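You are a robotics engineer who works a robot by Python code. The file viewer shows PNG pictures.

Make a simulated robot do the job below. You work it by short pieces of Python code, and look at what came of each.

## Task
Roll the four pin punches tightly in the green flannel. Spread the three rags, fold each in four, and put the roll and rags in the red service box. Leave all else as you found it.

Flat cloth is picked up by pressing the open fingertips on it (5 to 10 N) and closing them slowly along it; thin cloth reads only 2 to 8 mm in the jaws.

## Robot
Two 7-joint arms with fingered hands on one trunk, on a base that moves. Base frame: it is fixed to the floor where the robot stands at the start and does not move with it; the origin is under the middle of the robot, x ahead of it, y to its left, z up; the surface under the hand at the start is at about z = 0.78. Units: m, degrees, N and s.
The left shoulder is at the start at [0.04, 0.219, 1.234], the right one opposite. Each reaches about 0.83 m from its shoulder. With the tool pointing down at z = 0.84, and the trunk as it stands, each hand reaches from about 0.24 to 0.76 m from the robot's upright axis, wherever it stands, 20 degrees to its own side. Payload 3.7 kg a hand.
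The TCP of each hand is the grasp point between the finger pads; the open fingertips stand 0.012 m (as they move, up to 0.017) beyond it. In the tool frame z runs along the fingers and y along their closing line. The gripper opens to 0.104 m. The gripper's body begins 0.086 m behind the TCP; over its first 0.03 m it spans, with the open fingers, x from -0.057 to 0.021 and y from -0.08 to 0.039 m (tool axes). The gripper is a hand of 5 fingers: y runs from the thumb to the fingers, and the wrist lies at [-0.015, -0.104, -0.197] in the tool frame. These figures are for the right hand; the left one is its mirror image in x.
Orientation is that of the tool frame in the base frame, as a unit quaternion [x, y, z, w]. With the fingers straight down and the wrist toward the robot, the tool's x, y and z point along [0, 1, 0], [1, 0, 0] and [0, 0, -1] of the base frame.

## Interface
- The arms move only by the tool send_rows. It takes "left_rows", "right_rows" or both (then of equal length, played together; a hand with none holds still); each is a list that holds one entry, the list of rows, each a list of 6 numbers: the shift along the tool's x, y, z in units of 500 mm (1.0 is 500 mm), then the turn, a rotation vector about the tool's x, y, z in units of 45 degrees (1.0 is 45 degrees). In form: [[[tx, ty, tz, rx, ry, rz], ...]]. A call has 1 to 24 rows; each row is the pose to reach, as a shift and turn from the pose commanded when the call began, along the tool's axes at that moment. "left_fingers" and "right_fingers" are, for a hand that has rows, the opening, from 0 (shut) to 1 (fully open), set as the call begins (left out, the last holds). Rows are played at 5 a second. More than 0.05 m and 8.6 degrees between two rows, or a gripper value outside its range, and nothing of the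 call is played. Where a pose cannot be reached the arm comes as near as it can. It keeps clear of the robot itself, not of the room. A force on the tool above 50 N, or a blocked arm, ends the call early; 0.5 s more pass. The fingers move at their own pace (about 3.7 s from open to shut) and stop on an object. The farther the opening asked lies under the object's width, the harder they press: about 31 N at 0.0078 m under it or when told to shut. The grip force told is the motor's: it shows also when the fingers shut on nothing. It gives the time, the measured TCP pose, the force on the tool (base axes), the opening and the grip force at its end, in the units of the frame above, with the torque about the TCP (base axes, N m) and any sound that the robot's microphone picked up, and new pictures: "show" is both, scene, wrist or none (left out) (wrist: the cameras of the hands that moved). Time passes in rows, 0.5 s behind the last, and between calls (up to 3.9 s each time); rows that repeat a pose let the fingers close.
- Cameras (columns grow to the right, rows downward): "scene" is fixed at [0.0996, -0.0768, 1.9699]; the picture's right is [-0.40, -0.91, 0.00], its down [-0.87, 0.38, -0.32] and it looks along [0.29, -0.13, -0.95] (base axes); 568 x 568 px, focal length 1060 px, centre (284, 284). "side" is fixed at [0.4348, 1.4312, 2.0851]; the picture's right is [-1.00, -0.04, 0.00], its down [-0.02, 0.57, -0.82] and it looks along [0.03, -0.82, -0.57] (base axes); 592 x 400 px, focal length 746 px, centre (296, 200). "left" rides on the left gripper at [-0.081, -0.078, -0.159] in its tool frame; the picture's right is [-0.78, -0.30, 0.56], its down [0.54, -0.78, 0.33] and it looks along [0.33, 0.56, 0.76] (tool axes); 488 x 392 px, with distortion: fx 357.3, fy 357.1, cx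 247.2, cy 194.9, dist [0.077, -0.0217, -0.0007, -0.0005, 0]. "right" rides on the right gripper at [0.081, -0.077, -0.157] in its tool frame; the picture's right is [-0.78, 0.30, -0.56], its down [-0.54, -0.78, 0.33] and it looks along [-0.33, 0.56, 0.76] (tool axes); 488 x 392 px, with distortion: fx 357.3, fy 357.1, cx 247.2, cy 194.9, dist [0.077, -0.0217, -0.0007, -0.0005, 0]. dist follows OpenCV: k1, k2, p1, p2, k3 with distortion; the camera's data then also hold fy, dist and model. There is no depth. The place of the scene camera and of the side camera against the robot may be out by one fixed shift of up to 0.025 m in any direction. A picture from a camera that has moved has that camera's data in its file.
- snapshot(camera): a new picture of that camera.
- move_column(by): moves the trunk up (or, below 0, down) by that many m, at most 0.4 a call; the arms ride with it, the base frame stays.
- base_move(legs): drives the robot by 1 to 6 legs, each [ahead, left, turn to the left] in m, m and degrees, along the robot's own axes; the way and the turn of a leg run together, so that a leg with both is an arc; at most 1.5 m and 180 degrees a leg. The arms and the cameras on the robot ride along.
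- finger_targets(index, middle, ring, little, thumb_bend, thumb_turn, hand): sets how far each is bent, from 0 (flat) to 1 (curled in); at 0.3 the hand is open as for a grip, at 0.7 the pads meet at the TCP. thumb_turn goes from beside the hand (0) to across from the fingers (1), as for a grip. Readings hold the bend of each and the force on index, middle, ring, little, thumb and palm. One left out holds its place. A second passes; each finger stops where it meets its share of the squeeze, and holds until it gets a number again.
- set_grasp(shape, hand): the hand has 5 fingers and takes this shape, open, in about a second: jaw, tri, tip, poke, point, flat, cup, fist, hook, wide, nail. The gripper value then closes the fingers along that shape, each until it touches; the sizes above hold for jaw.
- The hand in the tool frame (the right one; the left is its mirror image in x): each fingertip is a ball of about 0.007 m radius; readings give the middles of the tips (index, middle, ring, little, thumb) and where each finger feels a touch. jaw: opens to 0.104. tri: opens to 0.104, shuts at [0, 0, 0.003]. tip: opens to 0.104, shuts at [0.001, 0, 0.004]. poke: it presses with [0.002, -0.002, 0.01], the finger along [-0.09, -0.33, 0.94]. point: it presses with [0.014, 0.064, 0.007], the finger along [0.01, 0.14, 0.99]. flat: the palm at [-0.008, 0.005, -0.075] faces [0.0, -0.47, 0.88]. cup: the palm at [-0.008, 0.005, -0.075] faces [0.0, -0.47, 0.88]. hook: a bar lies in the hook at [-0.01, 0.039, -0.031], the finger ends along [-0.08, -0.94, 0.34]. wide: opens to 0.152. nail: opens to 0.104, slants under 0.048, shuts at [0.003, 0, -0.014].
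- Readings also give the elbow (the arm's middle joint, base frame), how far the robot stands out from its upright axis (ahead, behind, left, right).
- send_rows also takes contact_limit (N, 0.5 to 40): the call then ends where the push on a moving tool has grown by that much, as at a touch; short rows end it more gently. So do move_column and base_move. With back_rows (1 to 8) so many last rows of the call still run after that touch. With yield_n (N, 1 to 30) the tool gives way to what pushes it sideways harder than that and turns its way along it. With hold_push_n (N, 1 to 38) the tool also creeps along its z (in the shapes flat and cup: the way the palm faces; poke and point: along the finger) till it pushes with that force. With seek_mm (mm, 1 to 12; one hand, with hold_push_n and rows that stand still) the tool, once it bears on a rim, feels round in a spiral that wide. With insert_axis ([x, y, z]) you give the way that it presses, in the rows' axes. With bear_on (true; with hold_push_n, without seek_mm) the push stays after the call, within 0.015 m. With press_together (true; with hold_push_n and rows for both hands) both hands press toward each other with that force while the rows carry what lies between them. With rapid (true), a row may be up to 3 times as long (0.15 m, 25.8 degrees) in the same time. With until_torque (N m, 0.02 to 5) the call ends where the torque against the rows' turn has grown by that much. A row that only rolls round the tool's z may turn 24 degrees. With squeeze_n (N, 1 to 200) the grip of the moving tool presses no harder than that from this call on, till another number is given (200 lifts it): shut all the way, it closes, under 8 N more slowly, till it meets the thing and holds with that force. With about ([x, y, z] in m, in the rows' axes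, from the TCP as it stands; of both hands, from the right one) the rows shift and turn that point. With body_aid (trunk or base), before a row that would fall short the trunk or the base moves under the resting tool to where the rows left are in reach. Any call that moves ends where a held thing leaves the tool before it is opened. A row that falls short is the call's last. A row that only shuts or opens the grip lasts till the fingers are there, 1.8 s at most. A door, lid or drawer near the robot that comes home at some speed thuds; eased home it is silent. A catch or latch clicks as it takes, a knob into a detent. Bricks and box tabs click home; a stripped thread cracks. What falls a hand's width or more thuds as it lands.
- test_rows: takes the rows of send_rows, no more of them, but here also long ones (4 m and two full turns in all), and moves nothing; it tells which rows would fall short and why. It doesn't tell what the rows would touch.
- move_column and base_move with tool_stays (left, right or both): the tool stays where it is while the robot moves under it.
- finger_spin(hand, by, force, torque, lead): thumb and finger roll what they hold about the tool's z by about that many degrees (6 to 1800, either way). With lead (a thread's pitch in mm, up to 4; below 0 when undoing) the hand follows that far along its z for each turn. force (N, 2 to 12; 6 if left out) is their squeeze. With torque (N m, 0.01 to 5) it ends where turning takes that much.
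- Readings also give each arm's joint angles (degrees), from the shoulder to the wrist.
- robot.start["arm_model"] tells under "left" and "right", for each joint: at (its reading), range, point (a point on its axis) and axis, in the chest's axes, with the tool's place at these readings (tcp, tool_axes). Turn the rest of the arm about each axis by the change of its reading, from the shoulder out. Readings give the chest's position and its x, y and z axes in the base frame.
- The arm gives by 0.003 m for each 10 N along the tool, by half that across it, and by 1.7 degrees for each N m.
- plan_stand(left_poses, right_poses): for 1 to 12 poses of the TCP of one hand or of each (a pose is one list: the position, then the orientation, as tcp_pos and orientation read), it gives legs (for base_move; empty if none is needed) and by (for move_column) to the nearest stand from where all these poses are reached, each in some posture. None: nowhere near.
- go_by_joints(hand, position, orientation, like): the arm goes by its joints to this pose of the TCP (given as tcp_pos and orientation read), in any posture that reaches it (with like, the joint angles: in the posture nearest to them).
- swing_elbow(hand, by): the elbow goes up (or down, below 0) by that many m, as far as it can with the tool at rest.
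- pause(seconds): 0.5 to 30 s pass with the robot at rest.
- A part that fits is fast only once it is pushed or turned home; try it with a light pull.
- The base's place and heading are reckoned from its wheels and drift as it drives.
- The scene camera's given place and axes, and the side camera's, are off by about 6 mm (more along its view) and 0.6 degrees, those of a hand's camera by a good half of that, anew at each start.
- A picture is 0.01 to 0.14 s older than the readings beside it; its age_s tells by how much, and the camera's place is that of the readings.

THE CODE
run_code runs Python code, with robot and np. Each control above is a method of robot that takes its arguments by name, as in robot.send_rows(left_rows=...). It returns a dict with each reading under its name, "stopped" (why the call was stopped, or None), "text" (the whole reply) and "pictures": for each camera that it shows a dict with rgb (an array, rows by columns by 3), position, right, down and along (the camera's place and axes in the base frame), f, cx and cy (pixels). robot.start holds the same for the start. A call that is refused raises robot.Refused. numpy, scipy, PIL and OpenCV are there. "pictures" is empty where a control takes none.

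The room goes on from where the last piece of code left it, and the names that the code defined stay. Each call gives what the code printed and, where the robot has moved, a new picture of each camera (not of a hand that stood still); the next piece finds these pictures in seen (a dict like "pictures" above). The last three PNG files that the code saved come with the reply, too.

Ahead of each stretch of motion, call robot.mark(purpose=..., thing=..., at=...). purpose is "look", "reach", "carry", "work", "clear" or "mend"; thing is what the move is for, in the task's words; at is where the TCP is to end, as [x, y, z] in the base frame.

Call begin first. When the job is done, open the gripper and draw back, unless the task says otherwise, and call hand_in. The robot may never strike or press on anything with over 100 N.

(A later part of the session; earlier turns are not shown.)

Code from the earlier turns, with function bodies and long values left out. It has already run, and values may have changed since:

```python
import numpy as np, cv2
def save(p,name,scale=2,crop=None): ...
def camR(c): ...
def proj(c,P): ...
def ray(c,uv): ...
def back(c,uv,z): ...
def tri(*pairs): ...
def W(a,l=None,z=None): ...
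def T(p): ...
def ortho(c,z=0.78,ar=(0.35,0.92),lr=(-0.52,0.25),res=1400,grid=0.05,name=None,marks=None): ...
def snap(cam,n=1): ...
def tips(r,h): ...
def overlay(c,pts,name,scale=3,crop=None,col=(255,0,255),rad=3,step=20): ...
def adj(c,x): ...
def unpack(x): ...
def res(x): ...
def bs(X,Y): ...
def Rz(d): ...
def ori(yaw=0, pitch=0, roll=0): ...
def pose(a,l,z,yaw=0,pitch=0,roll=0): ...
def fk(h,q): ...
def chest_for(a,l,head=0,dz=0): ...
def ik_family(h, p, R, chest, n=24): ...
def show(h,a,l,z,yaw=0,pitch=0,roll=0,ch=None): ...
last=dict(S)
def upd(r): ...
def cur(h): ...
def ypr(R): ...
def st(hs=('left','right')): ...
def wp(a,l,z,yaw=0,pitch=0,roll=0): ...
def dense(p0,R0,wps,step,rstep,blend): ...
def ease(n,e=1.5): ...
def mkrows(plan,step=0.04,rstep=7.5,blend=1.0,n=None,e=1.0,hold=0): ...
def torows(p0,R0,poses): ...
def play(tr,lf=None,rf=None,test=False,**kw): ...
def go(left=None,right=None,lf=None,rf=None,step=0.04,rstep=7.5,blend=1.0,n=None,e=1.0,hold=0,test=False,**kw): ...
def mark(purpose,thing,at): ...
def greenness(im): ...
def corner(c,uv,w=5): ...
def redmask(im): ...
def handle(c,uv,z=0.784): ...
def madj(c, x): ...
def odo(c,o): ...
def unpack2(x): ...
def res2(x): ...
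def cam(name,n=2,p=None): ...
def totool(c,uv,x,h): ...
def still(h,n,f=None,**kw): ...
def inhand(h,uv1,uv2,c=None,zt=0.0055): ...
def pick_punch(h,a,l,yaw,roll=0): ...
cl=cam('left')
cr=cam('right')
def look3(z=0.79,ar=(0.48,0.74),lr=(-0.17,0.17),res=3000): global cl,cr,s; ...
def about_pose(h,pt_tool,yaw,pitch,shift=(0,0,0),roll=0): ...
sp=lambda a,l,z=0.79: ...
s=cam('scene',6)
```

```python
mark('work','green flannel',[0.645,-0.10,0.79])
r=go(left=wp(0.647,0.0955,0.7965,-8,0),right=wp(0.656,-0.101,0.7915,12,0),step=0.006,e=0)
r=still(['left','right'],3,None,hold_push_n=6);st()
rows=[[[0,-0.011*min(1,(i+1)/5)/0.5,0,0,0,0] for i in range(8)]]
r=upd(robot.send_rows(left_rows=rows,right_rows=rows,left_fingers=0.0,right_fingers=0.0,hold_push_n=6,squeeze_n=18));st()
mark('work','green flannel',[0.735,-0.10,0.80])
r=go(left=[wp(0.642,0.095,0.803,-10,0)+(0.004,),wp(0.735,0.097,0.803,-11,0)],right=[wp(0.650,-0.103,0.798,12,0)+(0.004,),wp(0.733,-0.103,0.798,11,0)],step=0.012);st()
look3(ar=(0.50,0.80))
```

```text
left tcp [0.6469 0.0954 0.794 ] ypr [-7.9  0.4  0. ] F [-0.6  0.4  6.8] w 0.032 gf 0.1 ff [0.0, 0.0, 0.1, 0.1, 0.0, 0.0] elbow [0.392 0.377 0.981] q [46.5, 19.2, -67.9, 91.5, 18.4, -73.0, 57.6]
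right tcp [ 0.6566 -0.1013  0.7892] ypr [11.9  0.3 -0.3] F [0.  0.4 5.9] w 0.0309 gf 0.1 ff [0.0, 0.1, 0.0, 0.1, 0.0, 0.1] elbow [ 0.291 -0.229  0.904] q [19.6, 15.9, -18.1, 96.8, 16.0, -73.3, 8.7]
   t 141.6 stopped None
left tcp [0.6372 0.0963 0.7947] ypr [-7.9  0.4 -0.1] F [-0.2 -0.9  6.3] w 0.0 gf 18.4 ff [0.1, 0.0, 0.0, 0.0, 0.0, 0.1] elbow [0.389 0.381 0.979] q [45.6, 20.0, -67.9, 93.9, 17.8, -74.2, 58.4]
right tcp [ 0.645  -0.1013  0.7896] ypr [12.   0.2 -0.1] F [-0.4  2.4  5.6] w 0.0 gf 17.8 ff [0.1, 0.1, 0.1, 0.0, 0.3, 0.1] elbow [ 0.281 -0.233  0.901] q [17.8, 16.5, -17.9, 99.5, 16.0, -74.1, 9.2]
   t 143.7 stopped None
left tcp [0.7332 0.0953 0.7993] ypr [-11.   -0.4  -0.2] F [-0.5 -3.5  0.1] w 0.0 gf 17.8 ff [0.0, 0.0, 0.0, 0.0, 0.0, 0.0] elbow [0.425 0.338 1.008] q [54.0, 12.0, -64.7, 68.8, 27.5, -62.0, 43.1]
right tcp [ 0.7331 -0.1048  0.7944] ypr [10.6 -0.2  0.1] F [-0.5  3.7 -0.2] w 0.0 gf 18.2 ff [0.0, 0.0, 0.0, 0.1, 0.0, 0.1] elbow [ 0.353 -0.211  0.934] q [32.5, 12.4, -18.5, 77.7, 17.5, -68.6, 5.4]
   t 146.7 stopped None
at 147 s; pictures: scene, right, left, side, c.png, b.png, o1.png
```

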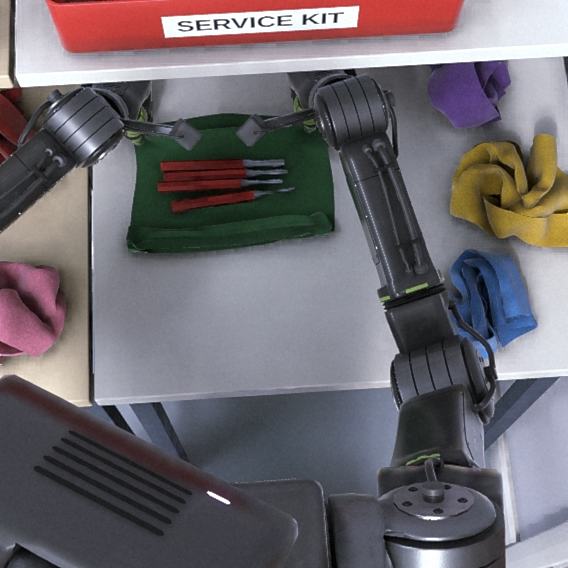

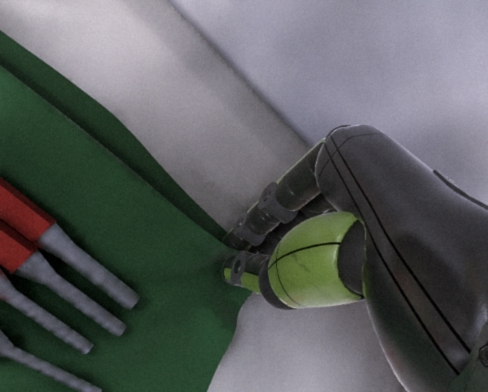

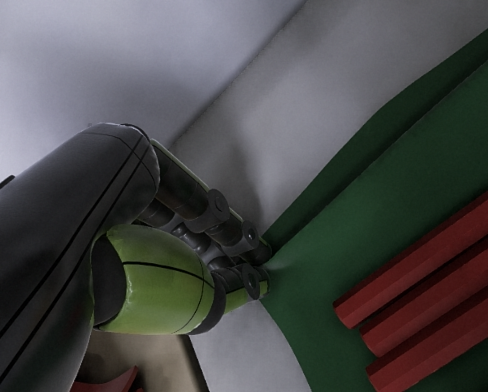

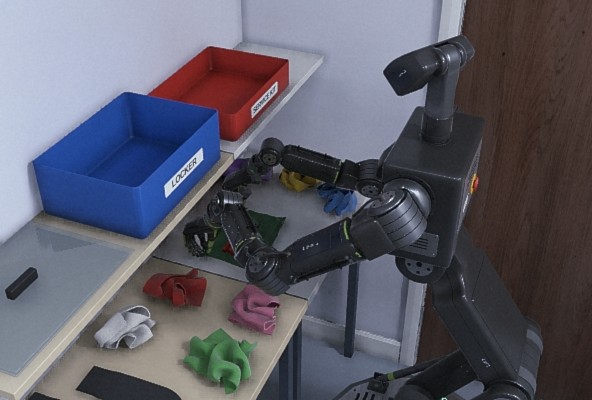

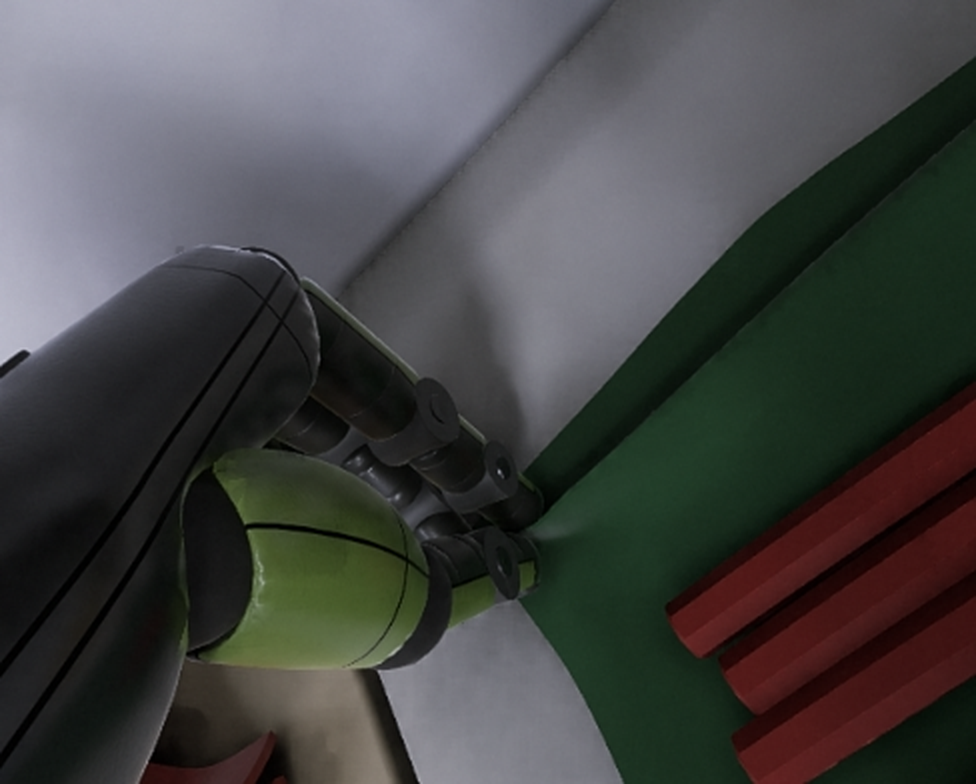

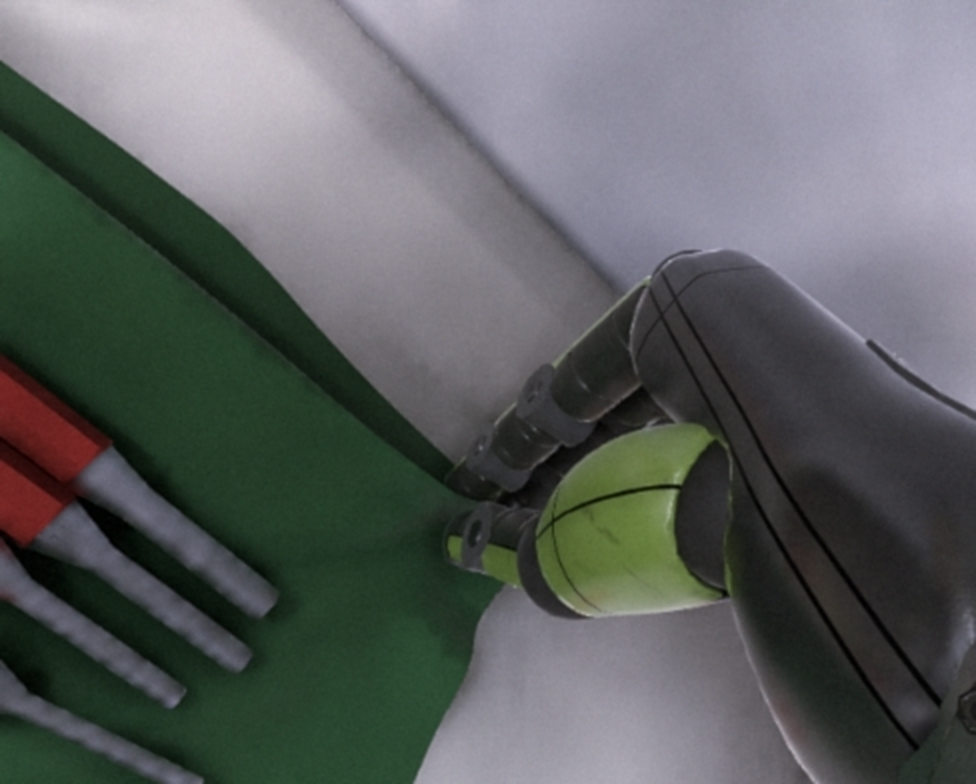

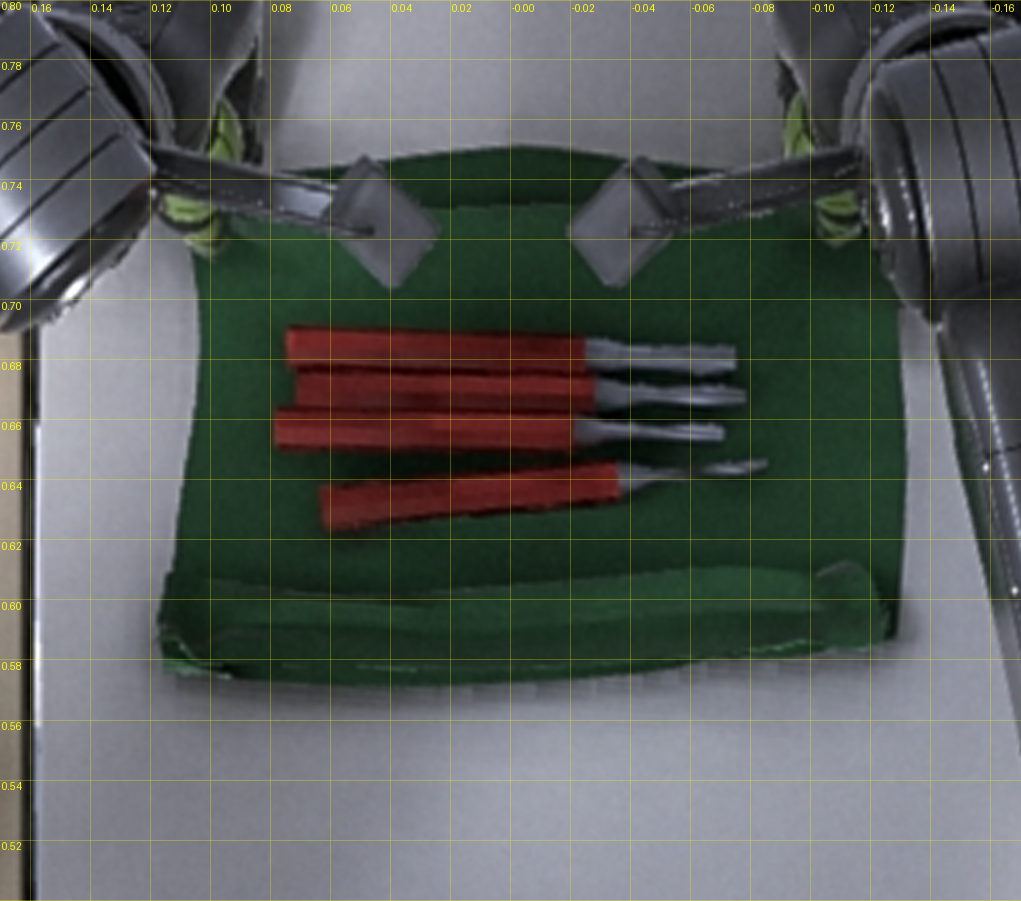

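```python
mark('work','green flannel',[0.685,-0.10,0.855])
r=go(left=[wp(0.715,0.095,0.83,-11,0),wp(0.692,0.095,0.846,-11,0),wp(0.688,0.095,0.862,-11,0)],right=[wp(0.715,-0.104,0.825,11,0),wp(0.692,-0.104,0.841,11,0),wp(0.688,-0.104,0.857,11,0)],step=0.008);st()
look3(ar=(0.50,0.80))
```

```text
left tcp [0.6888 0.0962 0.8607] ypr [-11.1   0.    0.3] F [-0.2 -3.  -0.9] w 0.0 gf 17.9 ff [0.1, 0.0, 0.1, 0.1, 0.0, 0.0] elbow [0.423 0.37  1.017] q [55.1, 18.0, -64.1, 88.3, 28.2, -75.6, 48.9]
right tcp [ 0.6877 -0.103   0.8557] ypr [11.2 -0.2 -0.3] F [ 0.1  3.2 -0.6] w 0.0 gf 18.6 ff [0.0, 0.0, 0.0, 0.0, 0.1, 0.0] elbow [ 0.337 -0.226  0.927] q [29.4, 15.2, -17.4, 96.3, 18.3, -83.0, 9.0]
   t 149.6 stopped None
at 150 s; pictures: scene, right, left, side, c.png, b.png, o1.png
```

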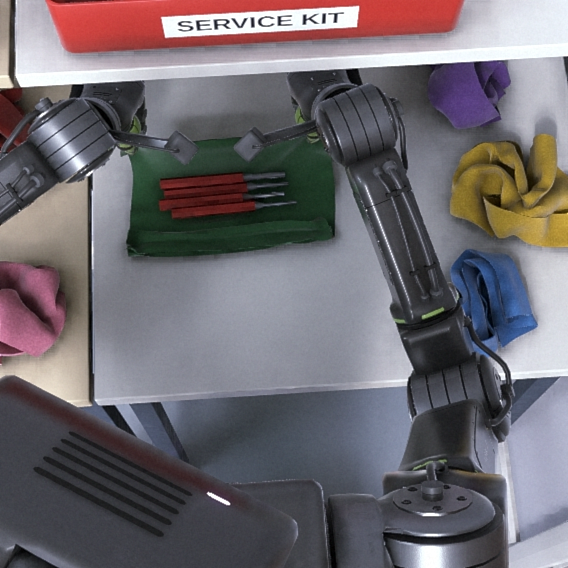

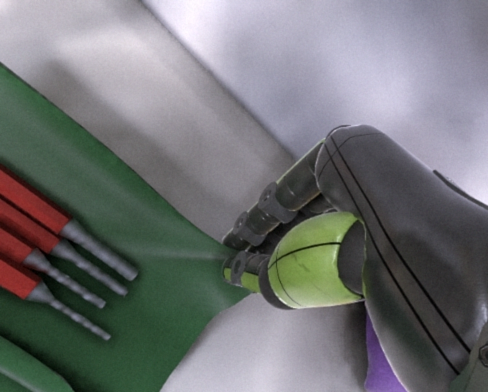

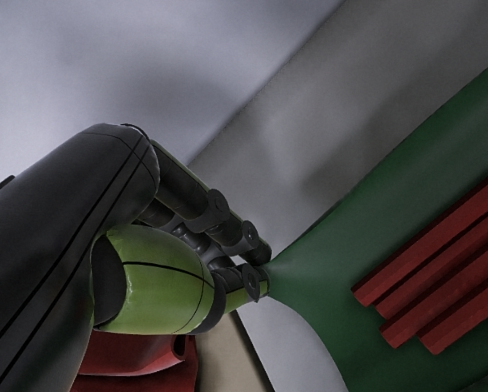

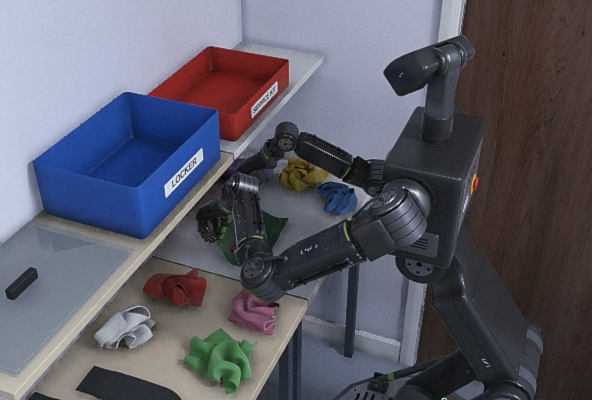

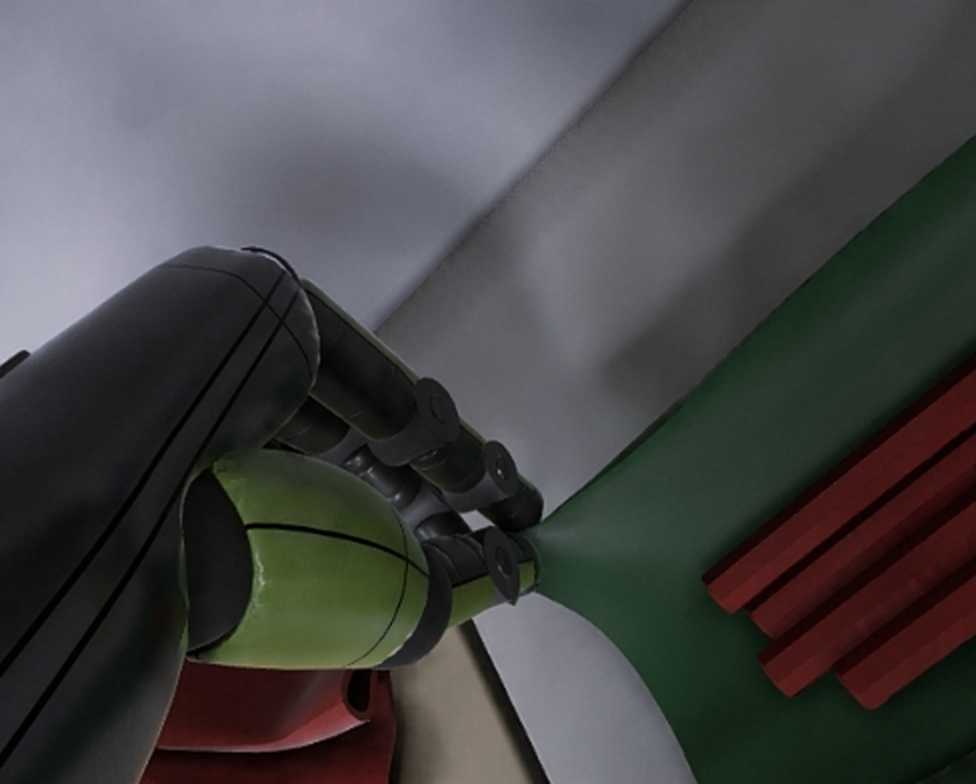

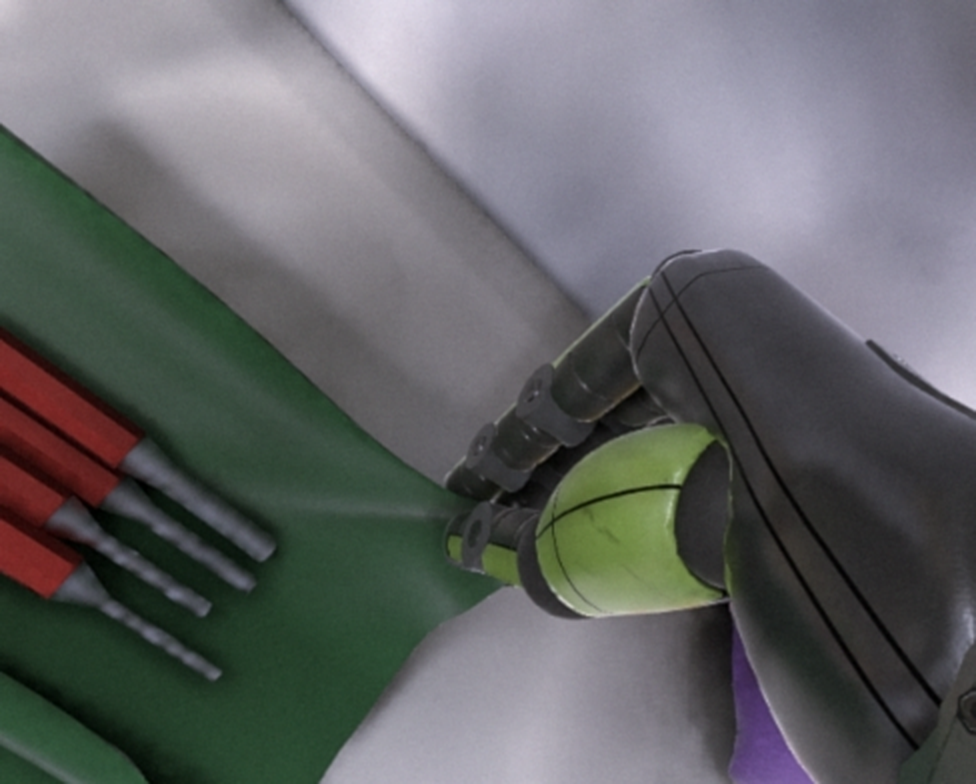

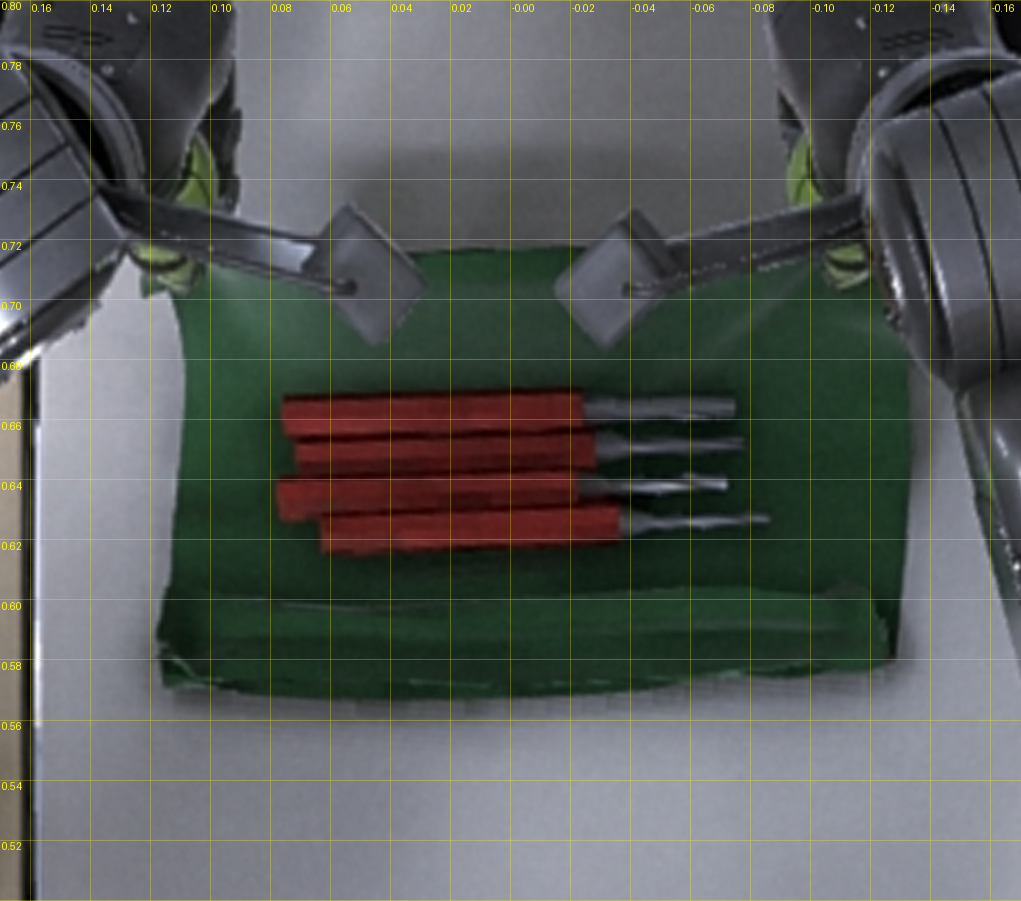

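```python
def spx(a,l,z=0.79): return tuple(proj(s,W(a,l,z))[0])
for uv,al in(((135,275),(0.6635,-0.0745)),((126,292),(0.652,-0.0775)),((104,305),(0.638,-0.072)),((109,338),(0.6267,-0.086))):
    p,e=tri((cr,uv),(s,spx(*al)));print(T(p),np.round(e,4))
for uv,al in(((357,298),(0.661,0.0755)),((381,312),(0.649,0.0715)),((388,338),(0.633,0.0775)),((426,345),(0.622,0.0635))):
    p,e=tri((cl,uv),(s,spx(*al)));print(T(p),np.round(e,4))
d=cam('side',6);overlay(d,None,'b.png',9,crop=(180,180,300,270),step=10)
```

```text
[ 0.6636 -0.075   0.791 ] [0.0008 0.0008]
[ 0.6541 -0.078   0.786 ] [0.0005 0.0005]
[ 0.642  -0.0728  0.7817] [0.0008 0.0008]
[ 0.6291 -0.0867  0.7853] [0.0006 0.0006]
[0.6625 0.0753 0.7858] [0.0007 0.0007]
[0.6475 0.0694 0.7913] [0.0021 0.0021]
[0.637  0.0772 0.779 ] [0.0015 0.0015]
[0.6227 0.0619 0.7872] [0.0018 0.0018]
at 150 s; pictures: b.png
```

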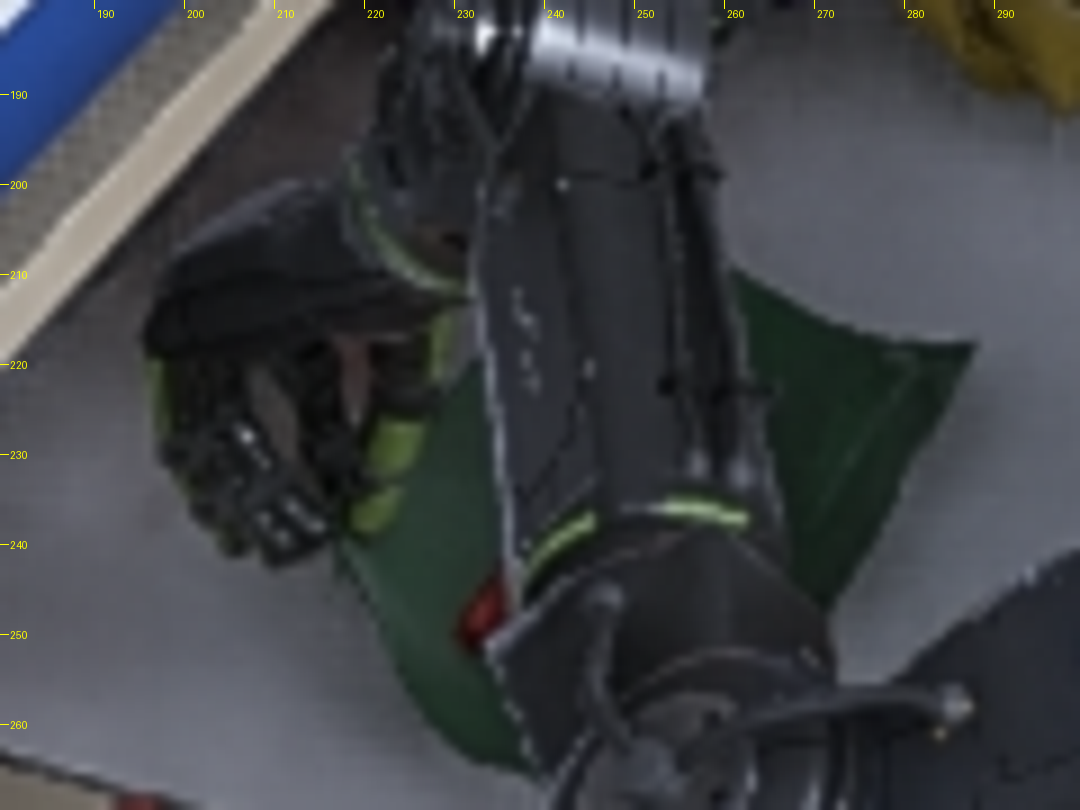

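```python
r=go(left=wp(0.660,0.095,0.871,-11,0),right=wp(0.660,-0.104,0.866,11,0),step=0.007);st()
look3(ar=(0.50,0.80))
```

```text
left tcp [0.6601 0.0958 0.8718] ypr [-11.1   0.2  -0.3] F [ 0.2 -2.9 -0.5] w 0.0 gf 17.5 ff [0.0, 0.1, 0.1, 0.0, 0.0, 0.1] elbow [0.415 0.383 1.012] q [53.5, 20.1, -63.7, 96.4, 27.4, -79.9, 51.8]
right tcp [ 0.6601 -0.1044  0.8667] ypr [10.6  0.3  0. ] F [ 0.3  3.1 -0.5] w 0.0 gf 17.5 ff [0.0, 0.0, 0.1, 0.0, 0.1, 0.1] elbow [ 0.32  -0.234  0.919] q [25.9, 16.5, -16.5, 104.3, 18.2, -86.6, 11.0]
   t 151.2 stopped None
at 151 s; pictures: scene, right, left, side, c.png, b.png, o1.png
```

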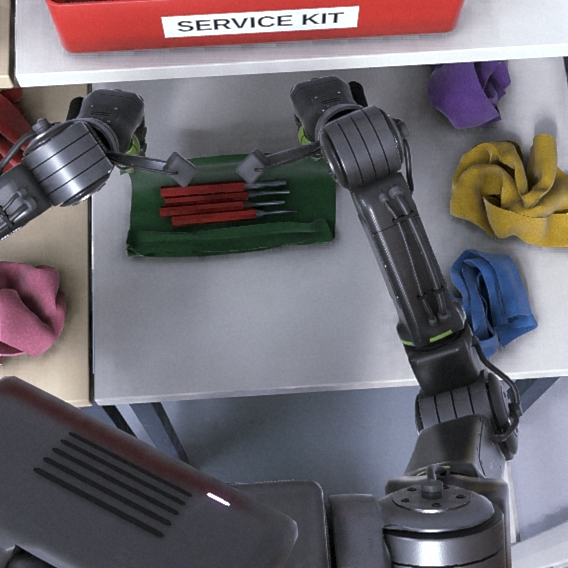

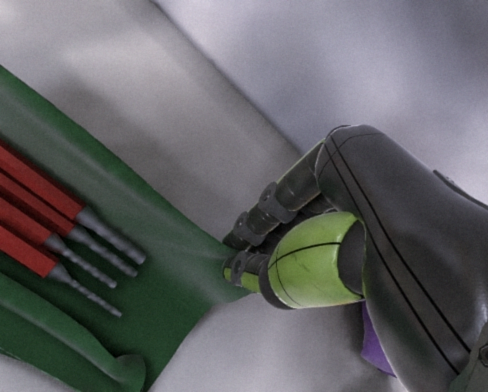

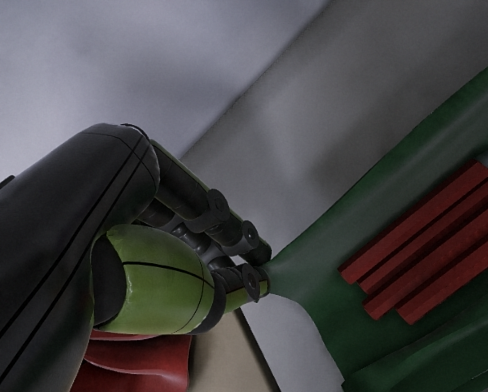

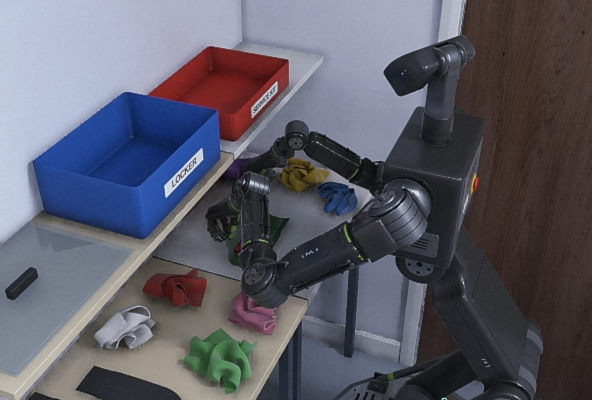

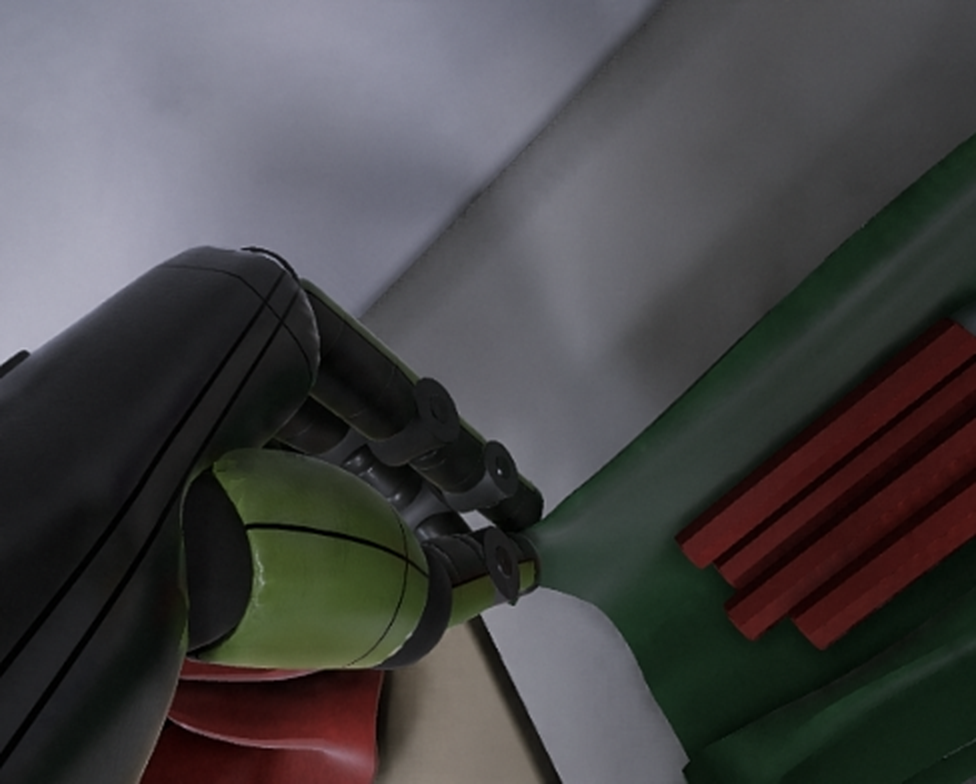

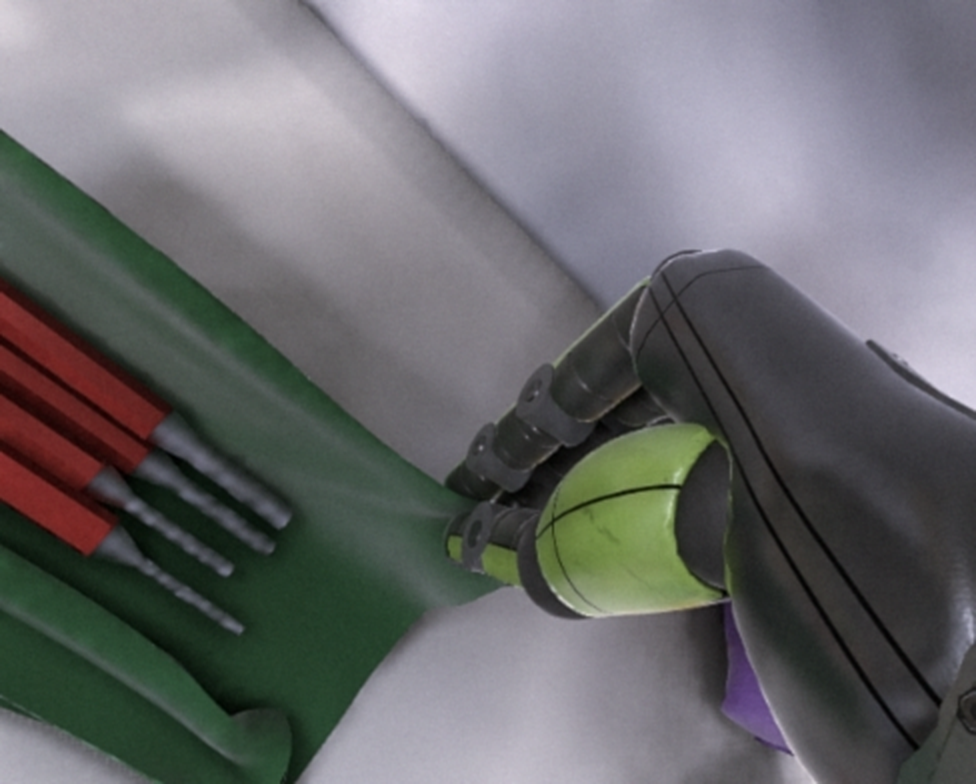

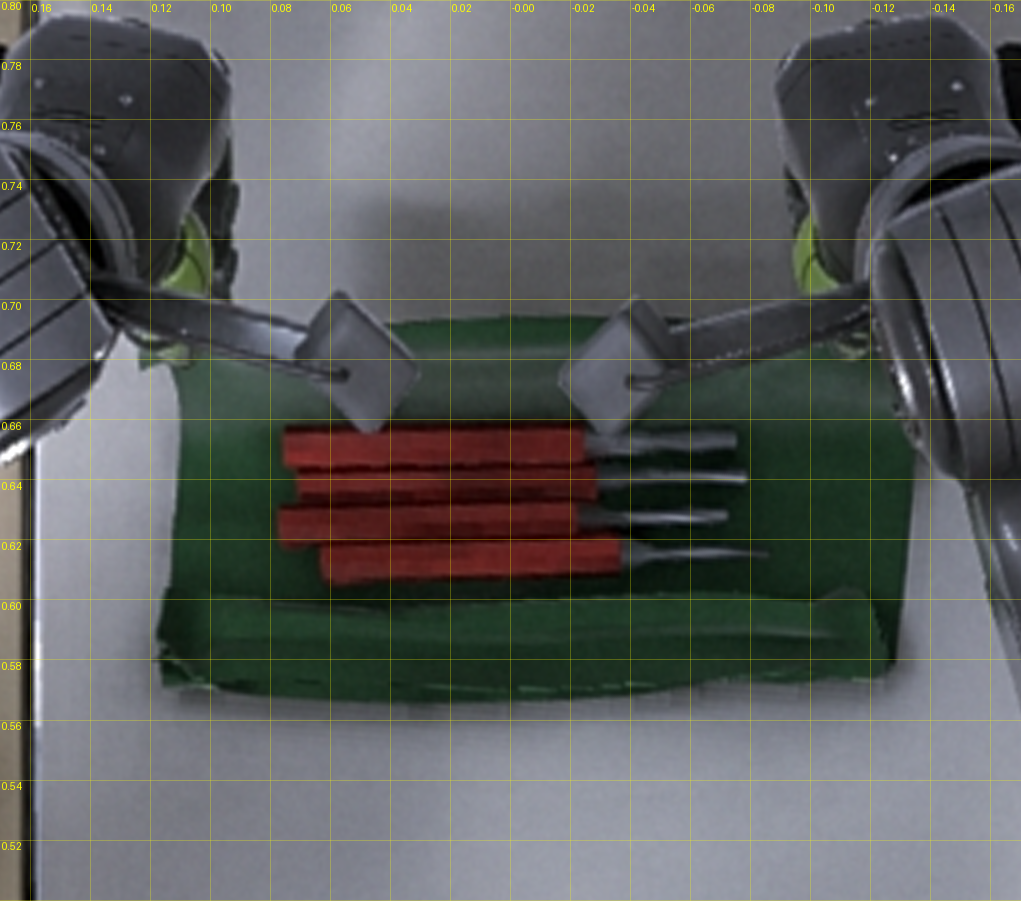

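```python
r=go(left=wp(0.648,0.095,0.888,-11,0),right=wp(0.648,-0.104,0.883,11,0),step=0.007);st()
look3(ar=(0.50,0.80))
```

```text
left tcp [0.6482 0.0951 0.8876] ypr [-11.1   0.1   0.2] F [ 0.1 -2.3 -0.5] w 0.0 gf 18.6 ff [0.0, 0.0, 0.0, 0.0, 0.1, 0.0] elbow [0.418 0.386 1.019] q [54.8, 20.8, -64.2, 100.0, 28.4, -83.4, 53.4]
right tcp [ 0.6485 -0.1044  0.8824] ypr [11.4  0.2  0. ] F [ 0.2  2.9 -0.6] w 0.0 gf 18.3 ff [0.1, 0.0, 0.0, 0.1, 0.0, 0.1] elbow [ 0.32  -0.237  0.921] q [25.9, 17.1, -16.0, 108.0, 19.2, -90.0, 11.4]
   t 152.3 stopped None
at 152 s; pictures: scene, right, left, side, c.png, b.png, o1.png
```

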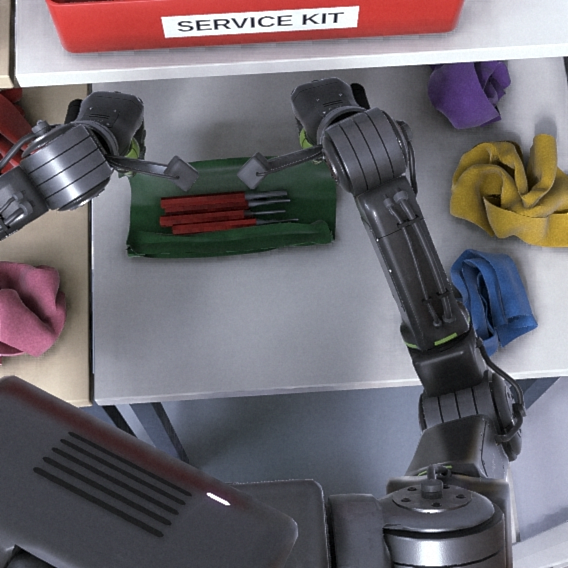

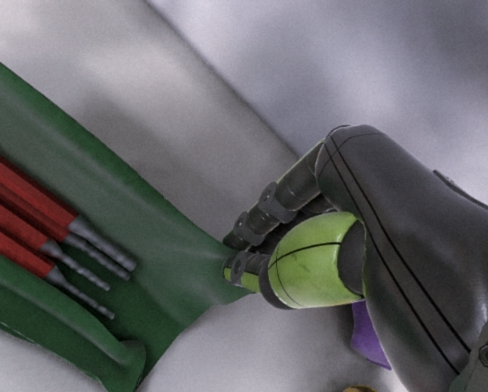

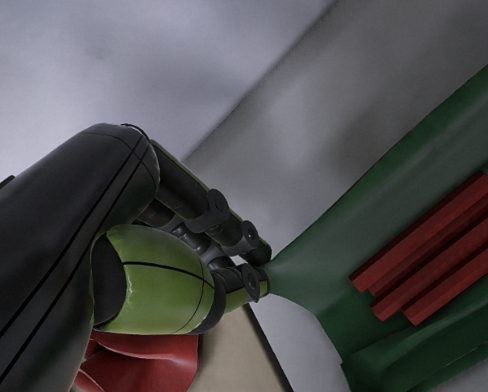

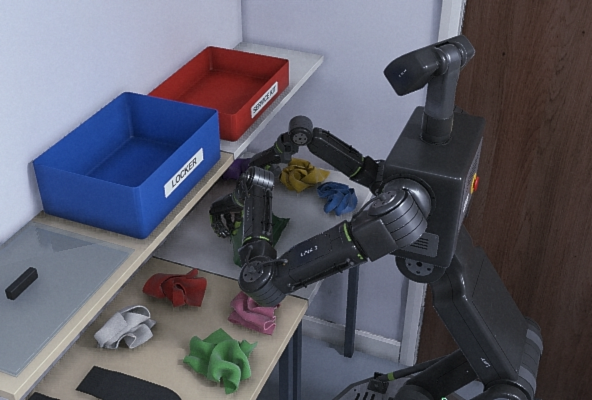

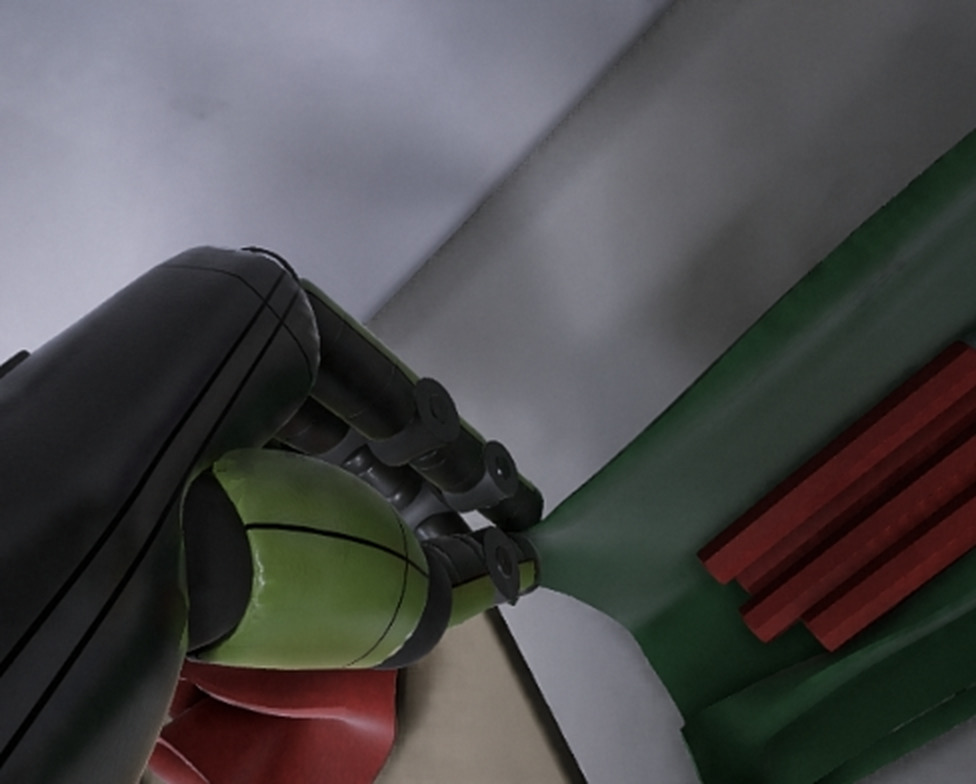

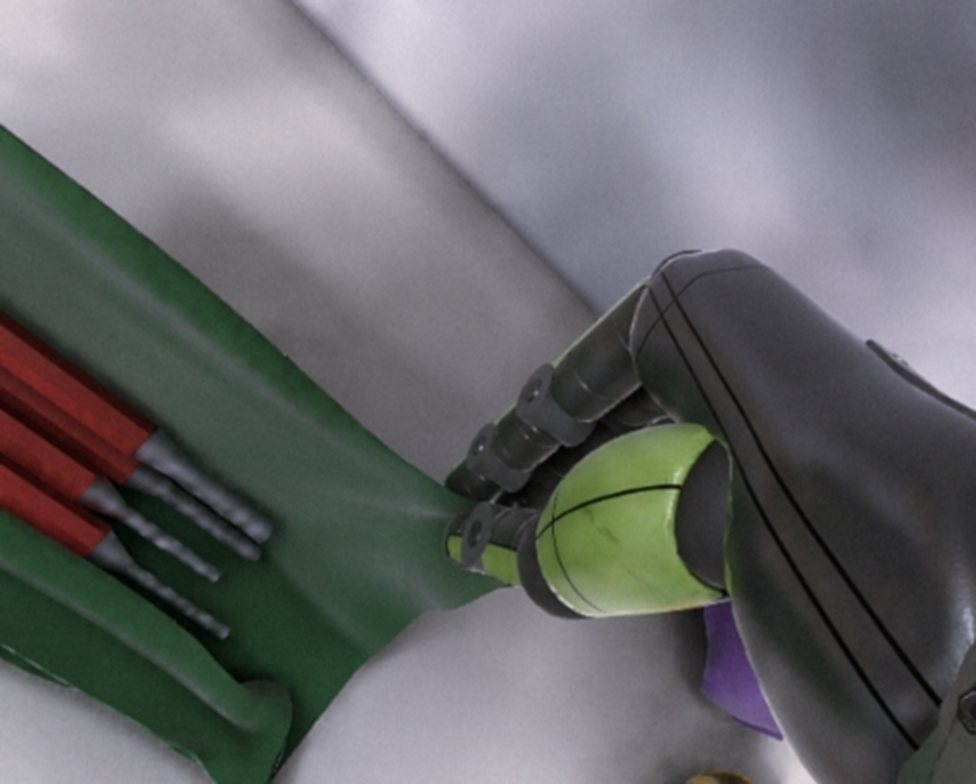

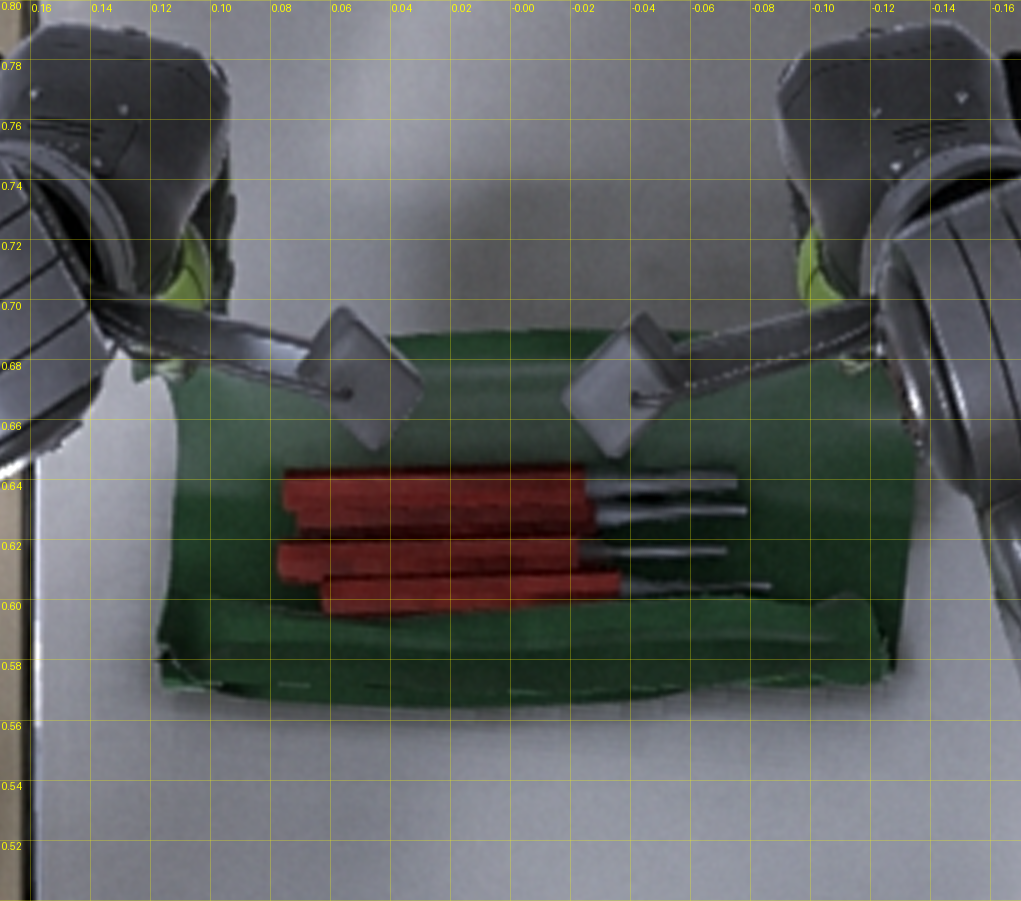

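```python
mark('work','green flannel',[0.75,-0.10,0.792])
r=go(left=[wp(0.705,0.095,0.868,-11,10),wp(0.745,0.095,0.827,-11,20),wp(0.742,0.095,0.803,-11,10),wp(0.742,0.094,0.799,-11,0)],right=[wp(0.705,-0.104,0.863,11,10),wp(0.745,-0.104,0.822,11,20),wp(0.742,-0.104,0.798,11,10),wp(0.742,-0.103,0.793,11,0)],step=0.016,rstep=5);st()
look3(ar=(0.52,0.81))
```

```text
left tcp [0.7414 0.0943 0.7995] ypr [-10.7  -0.3   0.2] F [-0.1 -1.4  0.3] w 0.0 gf 18.2 ff [0.1, 0.0, 0.1, 0.0, 0.0, 0.0] elbow [0.431 0.334 1.017] q [56.0, 11.4, -67.0, 66.1, 29.0, -60.4, 43.9]
right tcp [ 0.7414 -0.1039  0.7938] ypr [10.7 -0.3 -0. ] F [ 0.1  1.5 -0.1] w 0.0 gf 18.0 ff [0.0, 0.0, 0.0, 0.0, 0.0, 0.0] elbow [ 0.36  -0.207  0.939] q [34.1, 11.8, -18.9, 74.9, 17.5, -67.7, 4.9]
   t 155.5 stopped None
at 155 s; pictures: scene, right, left, side, c.png, b.png, o1.png
```

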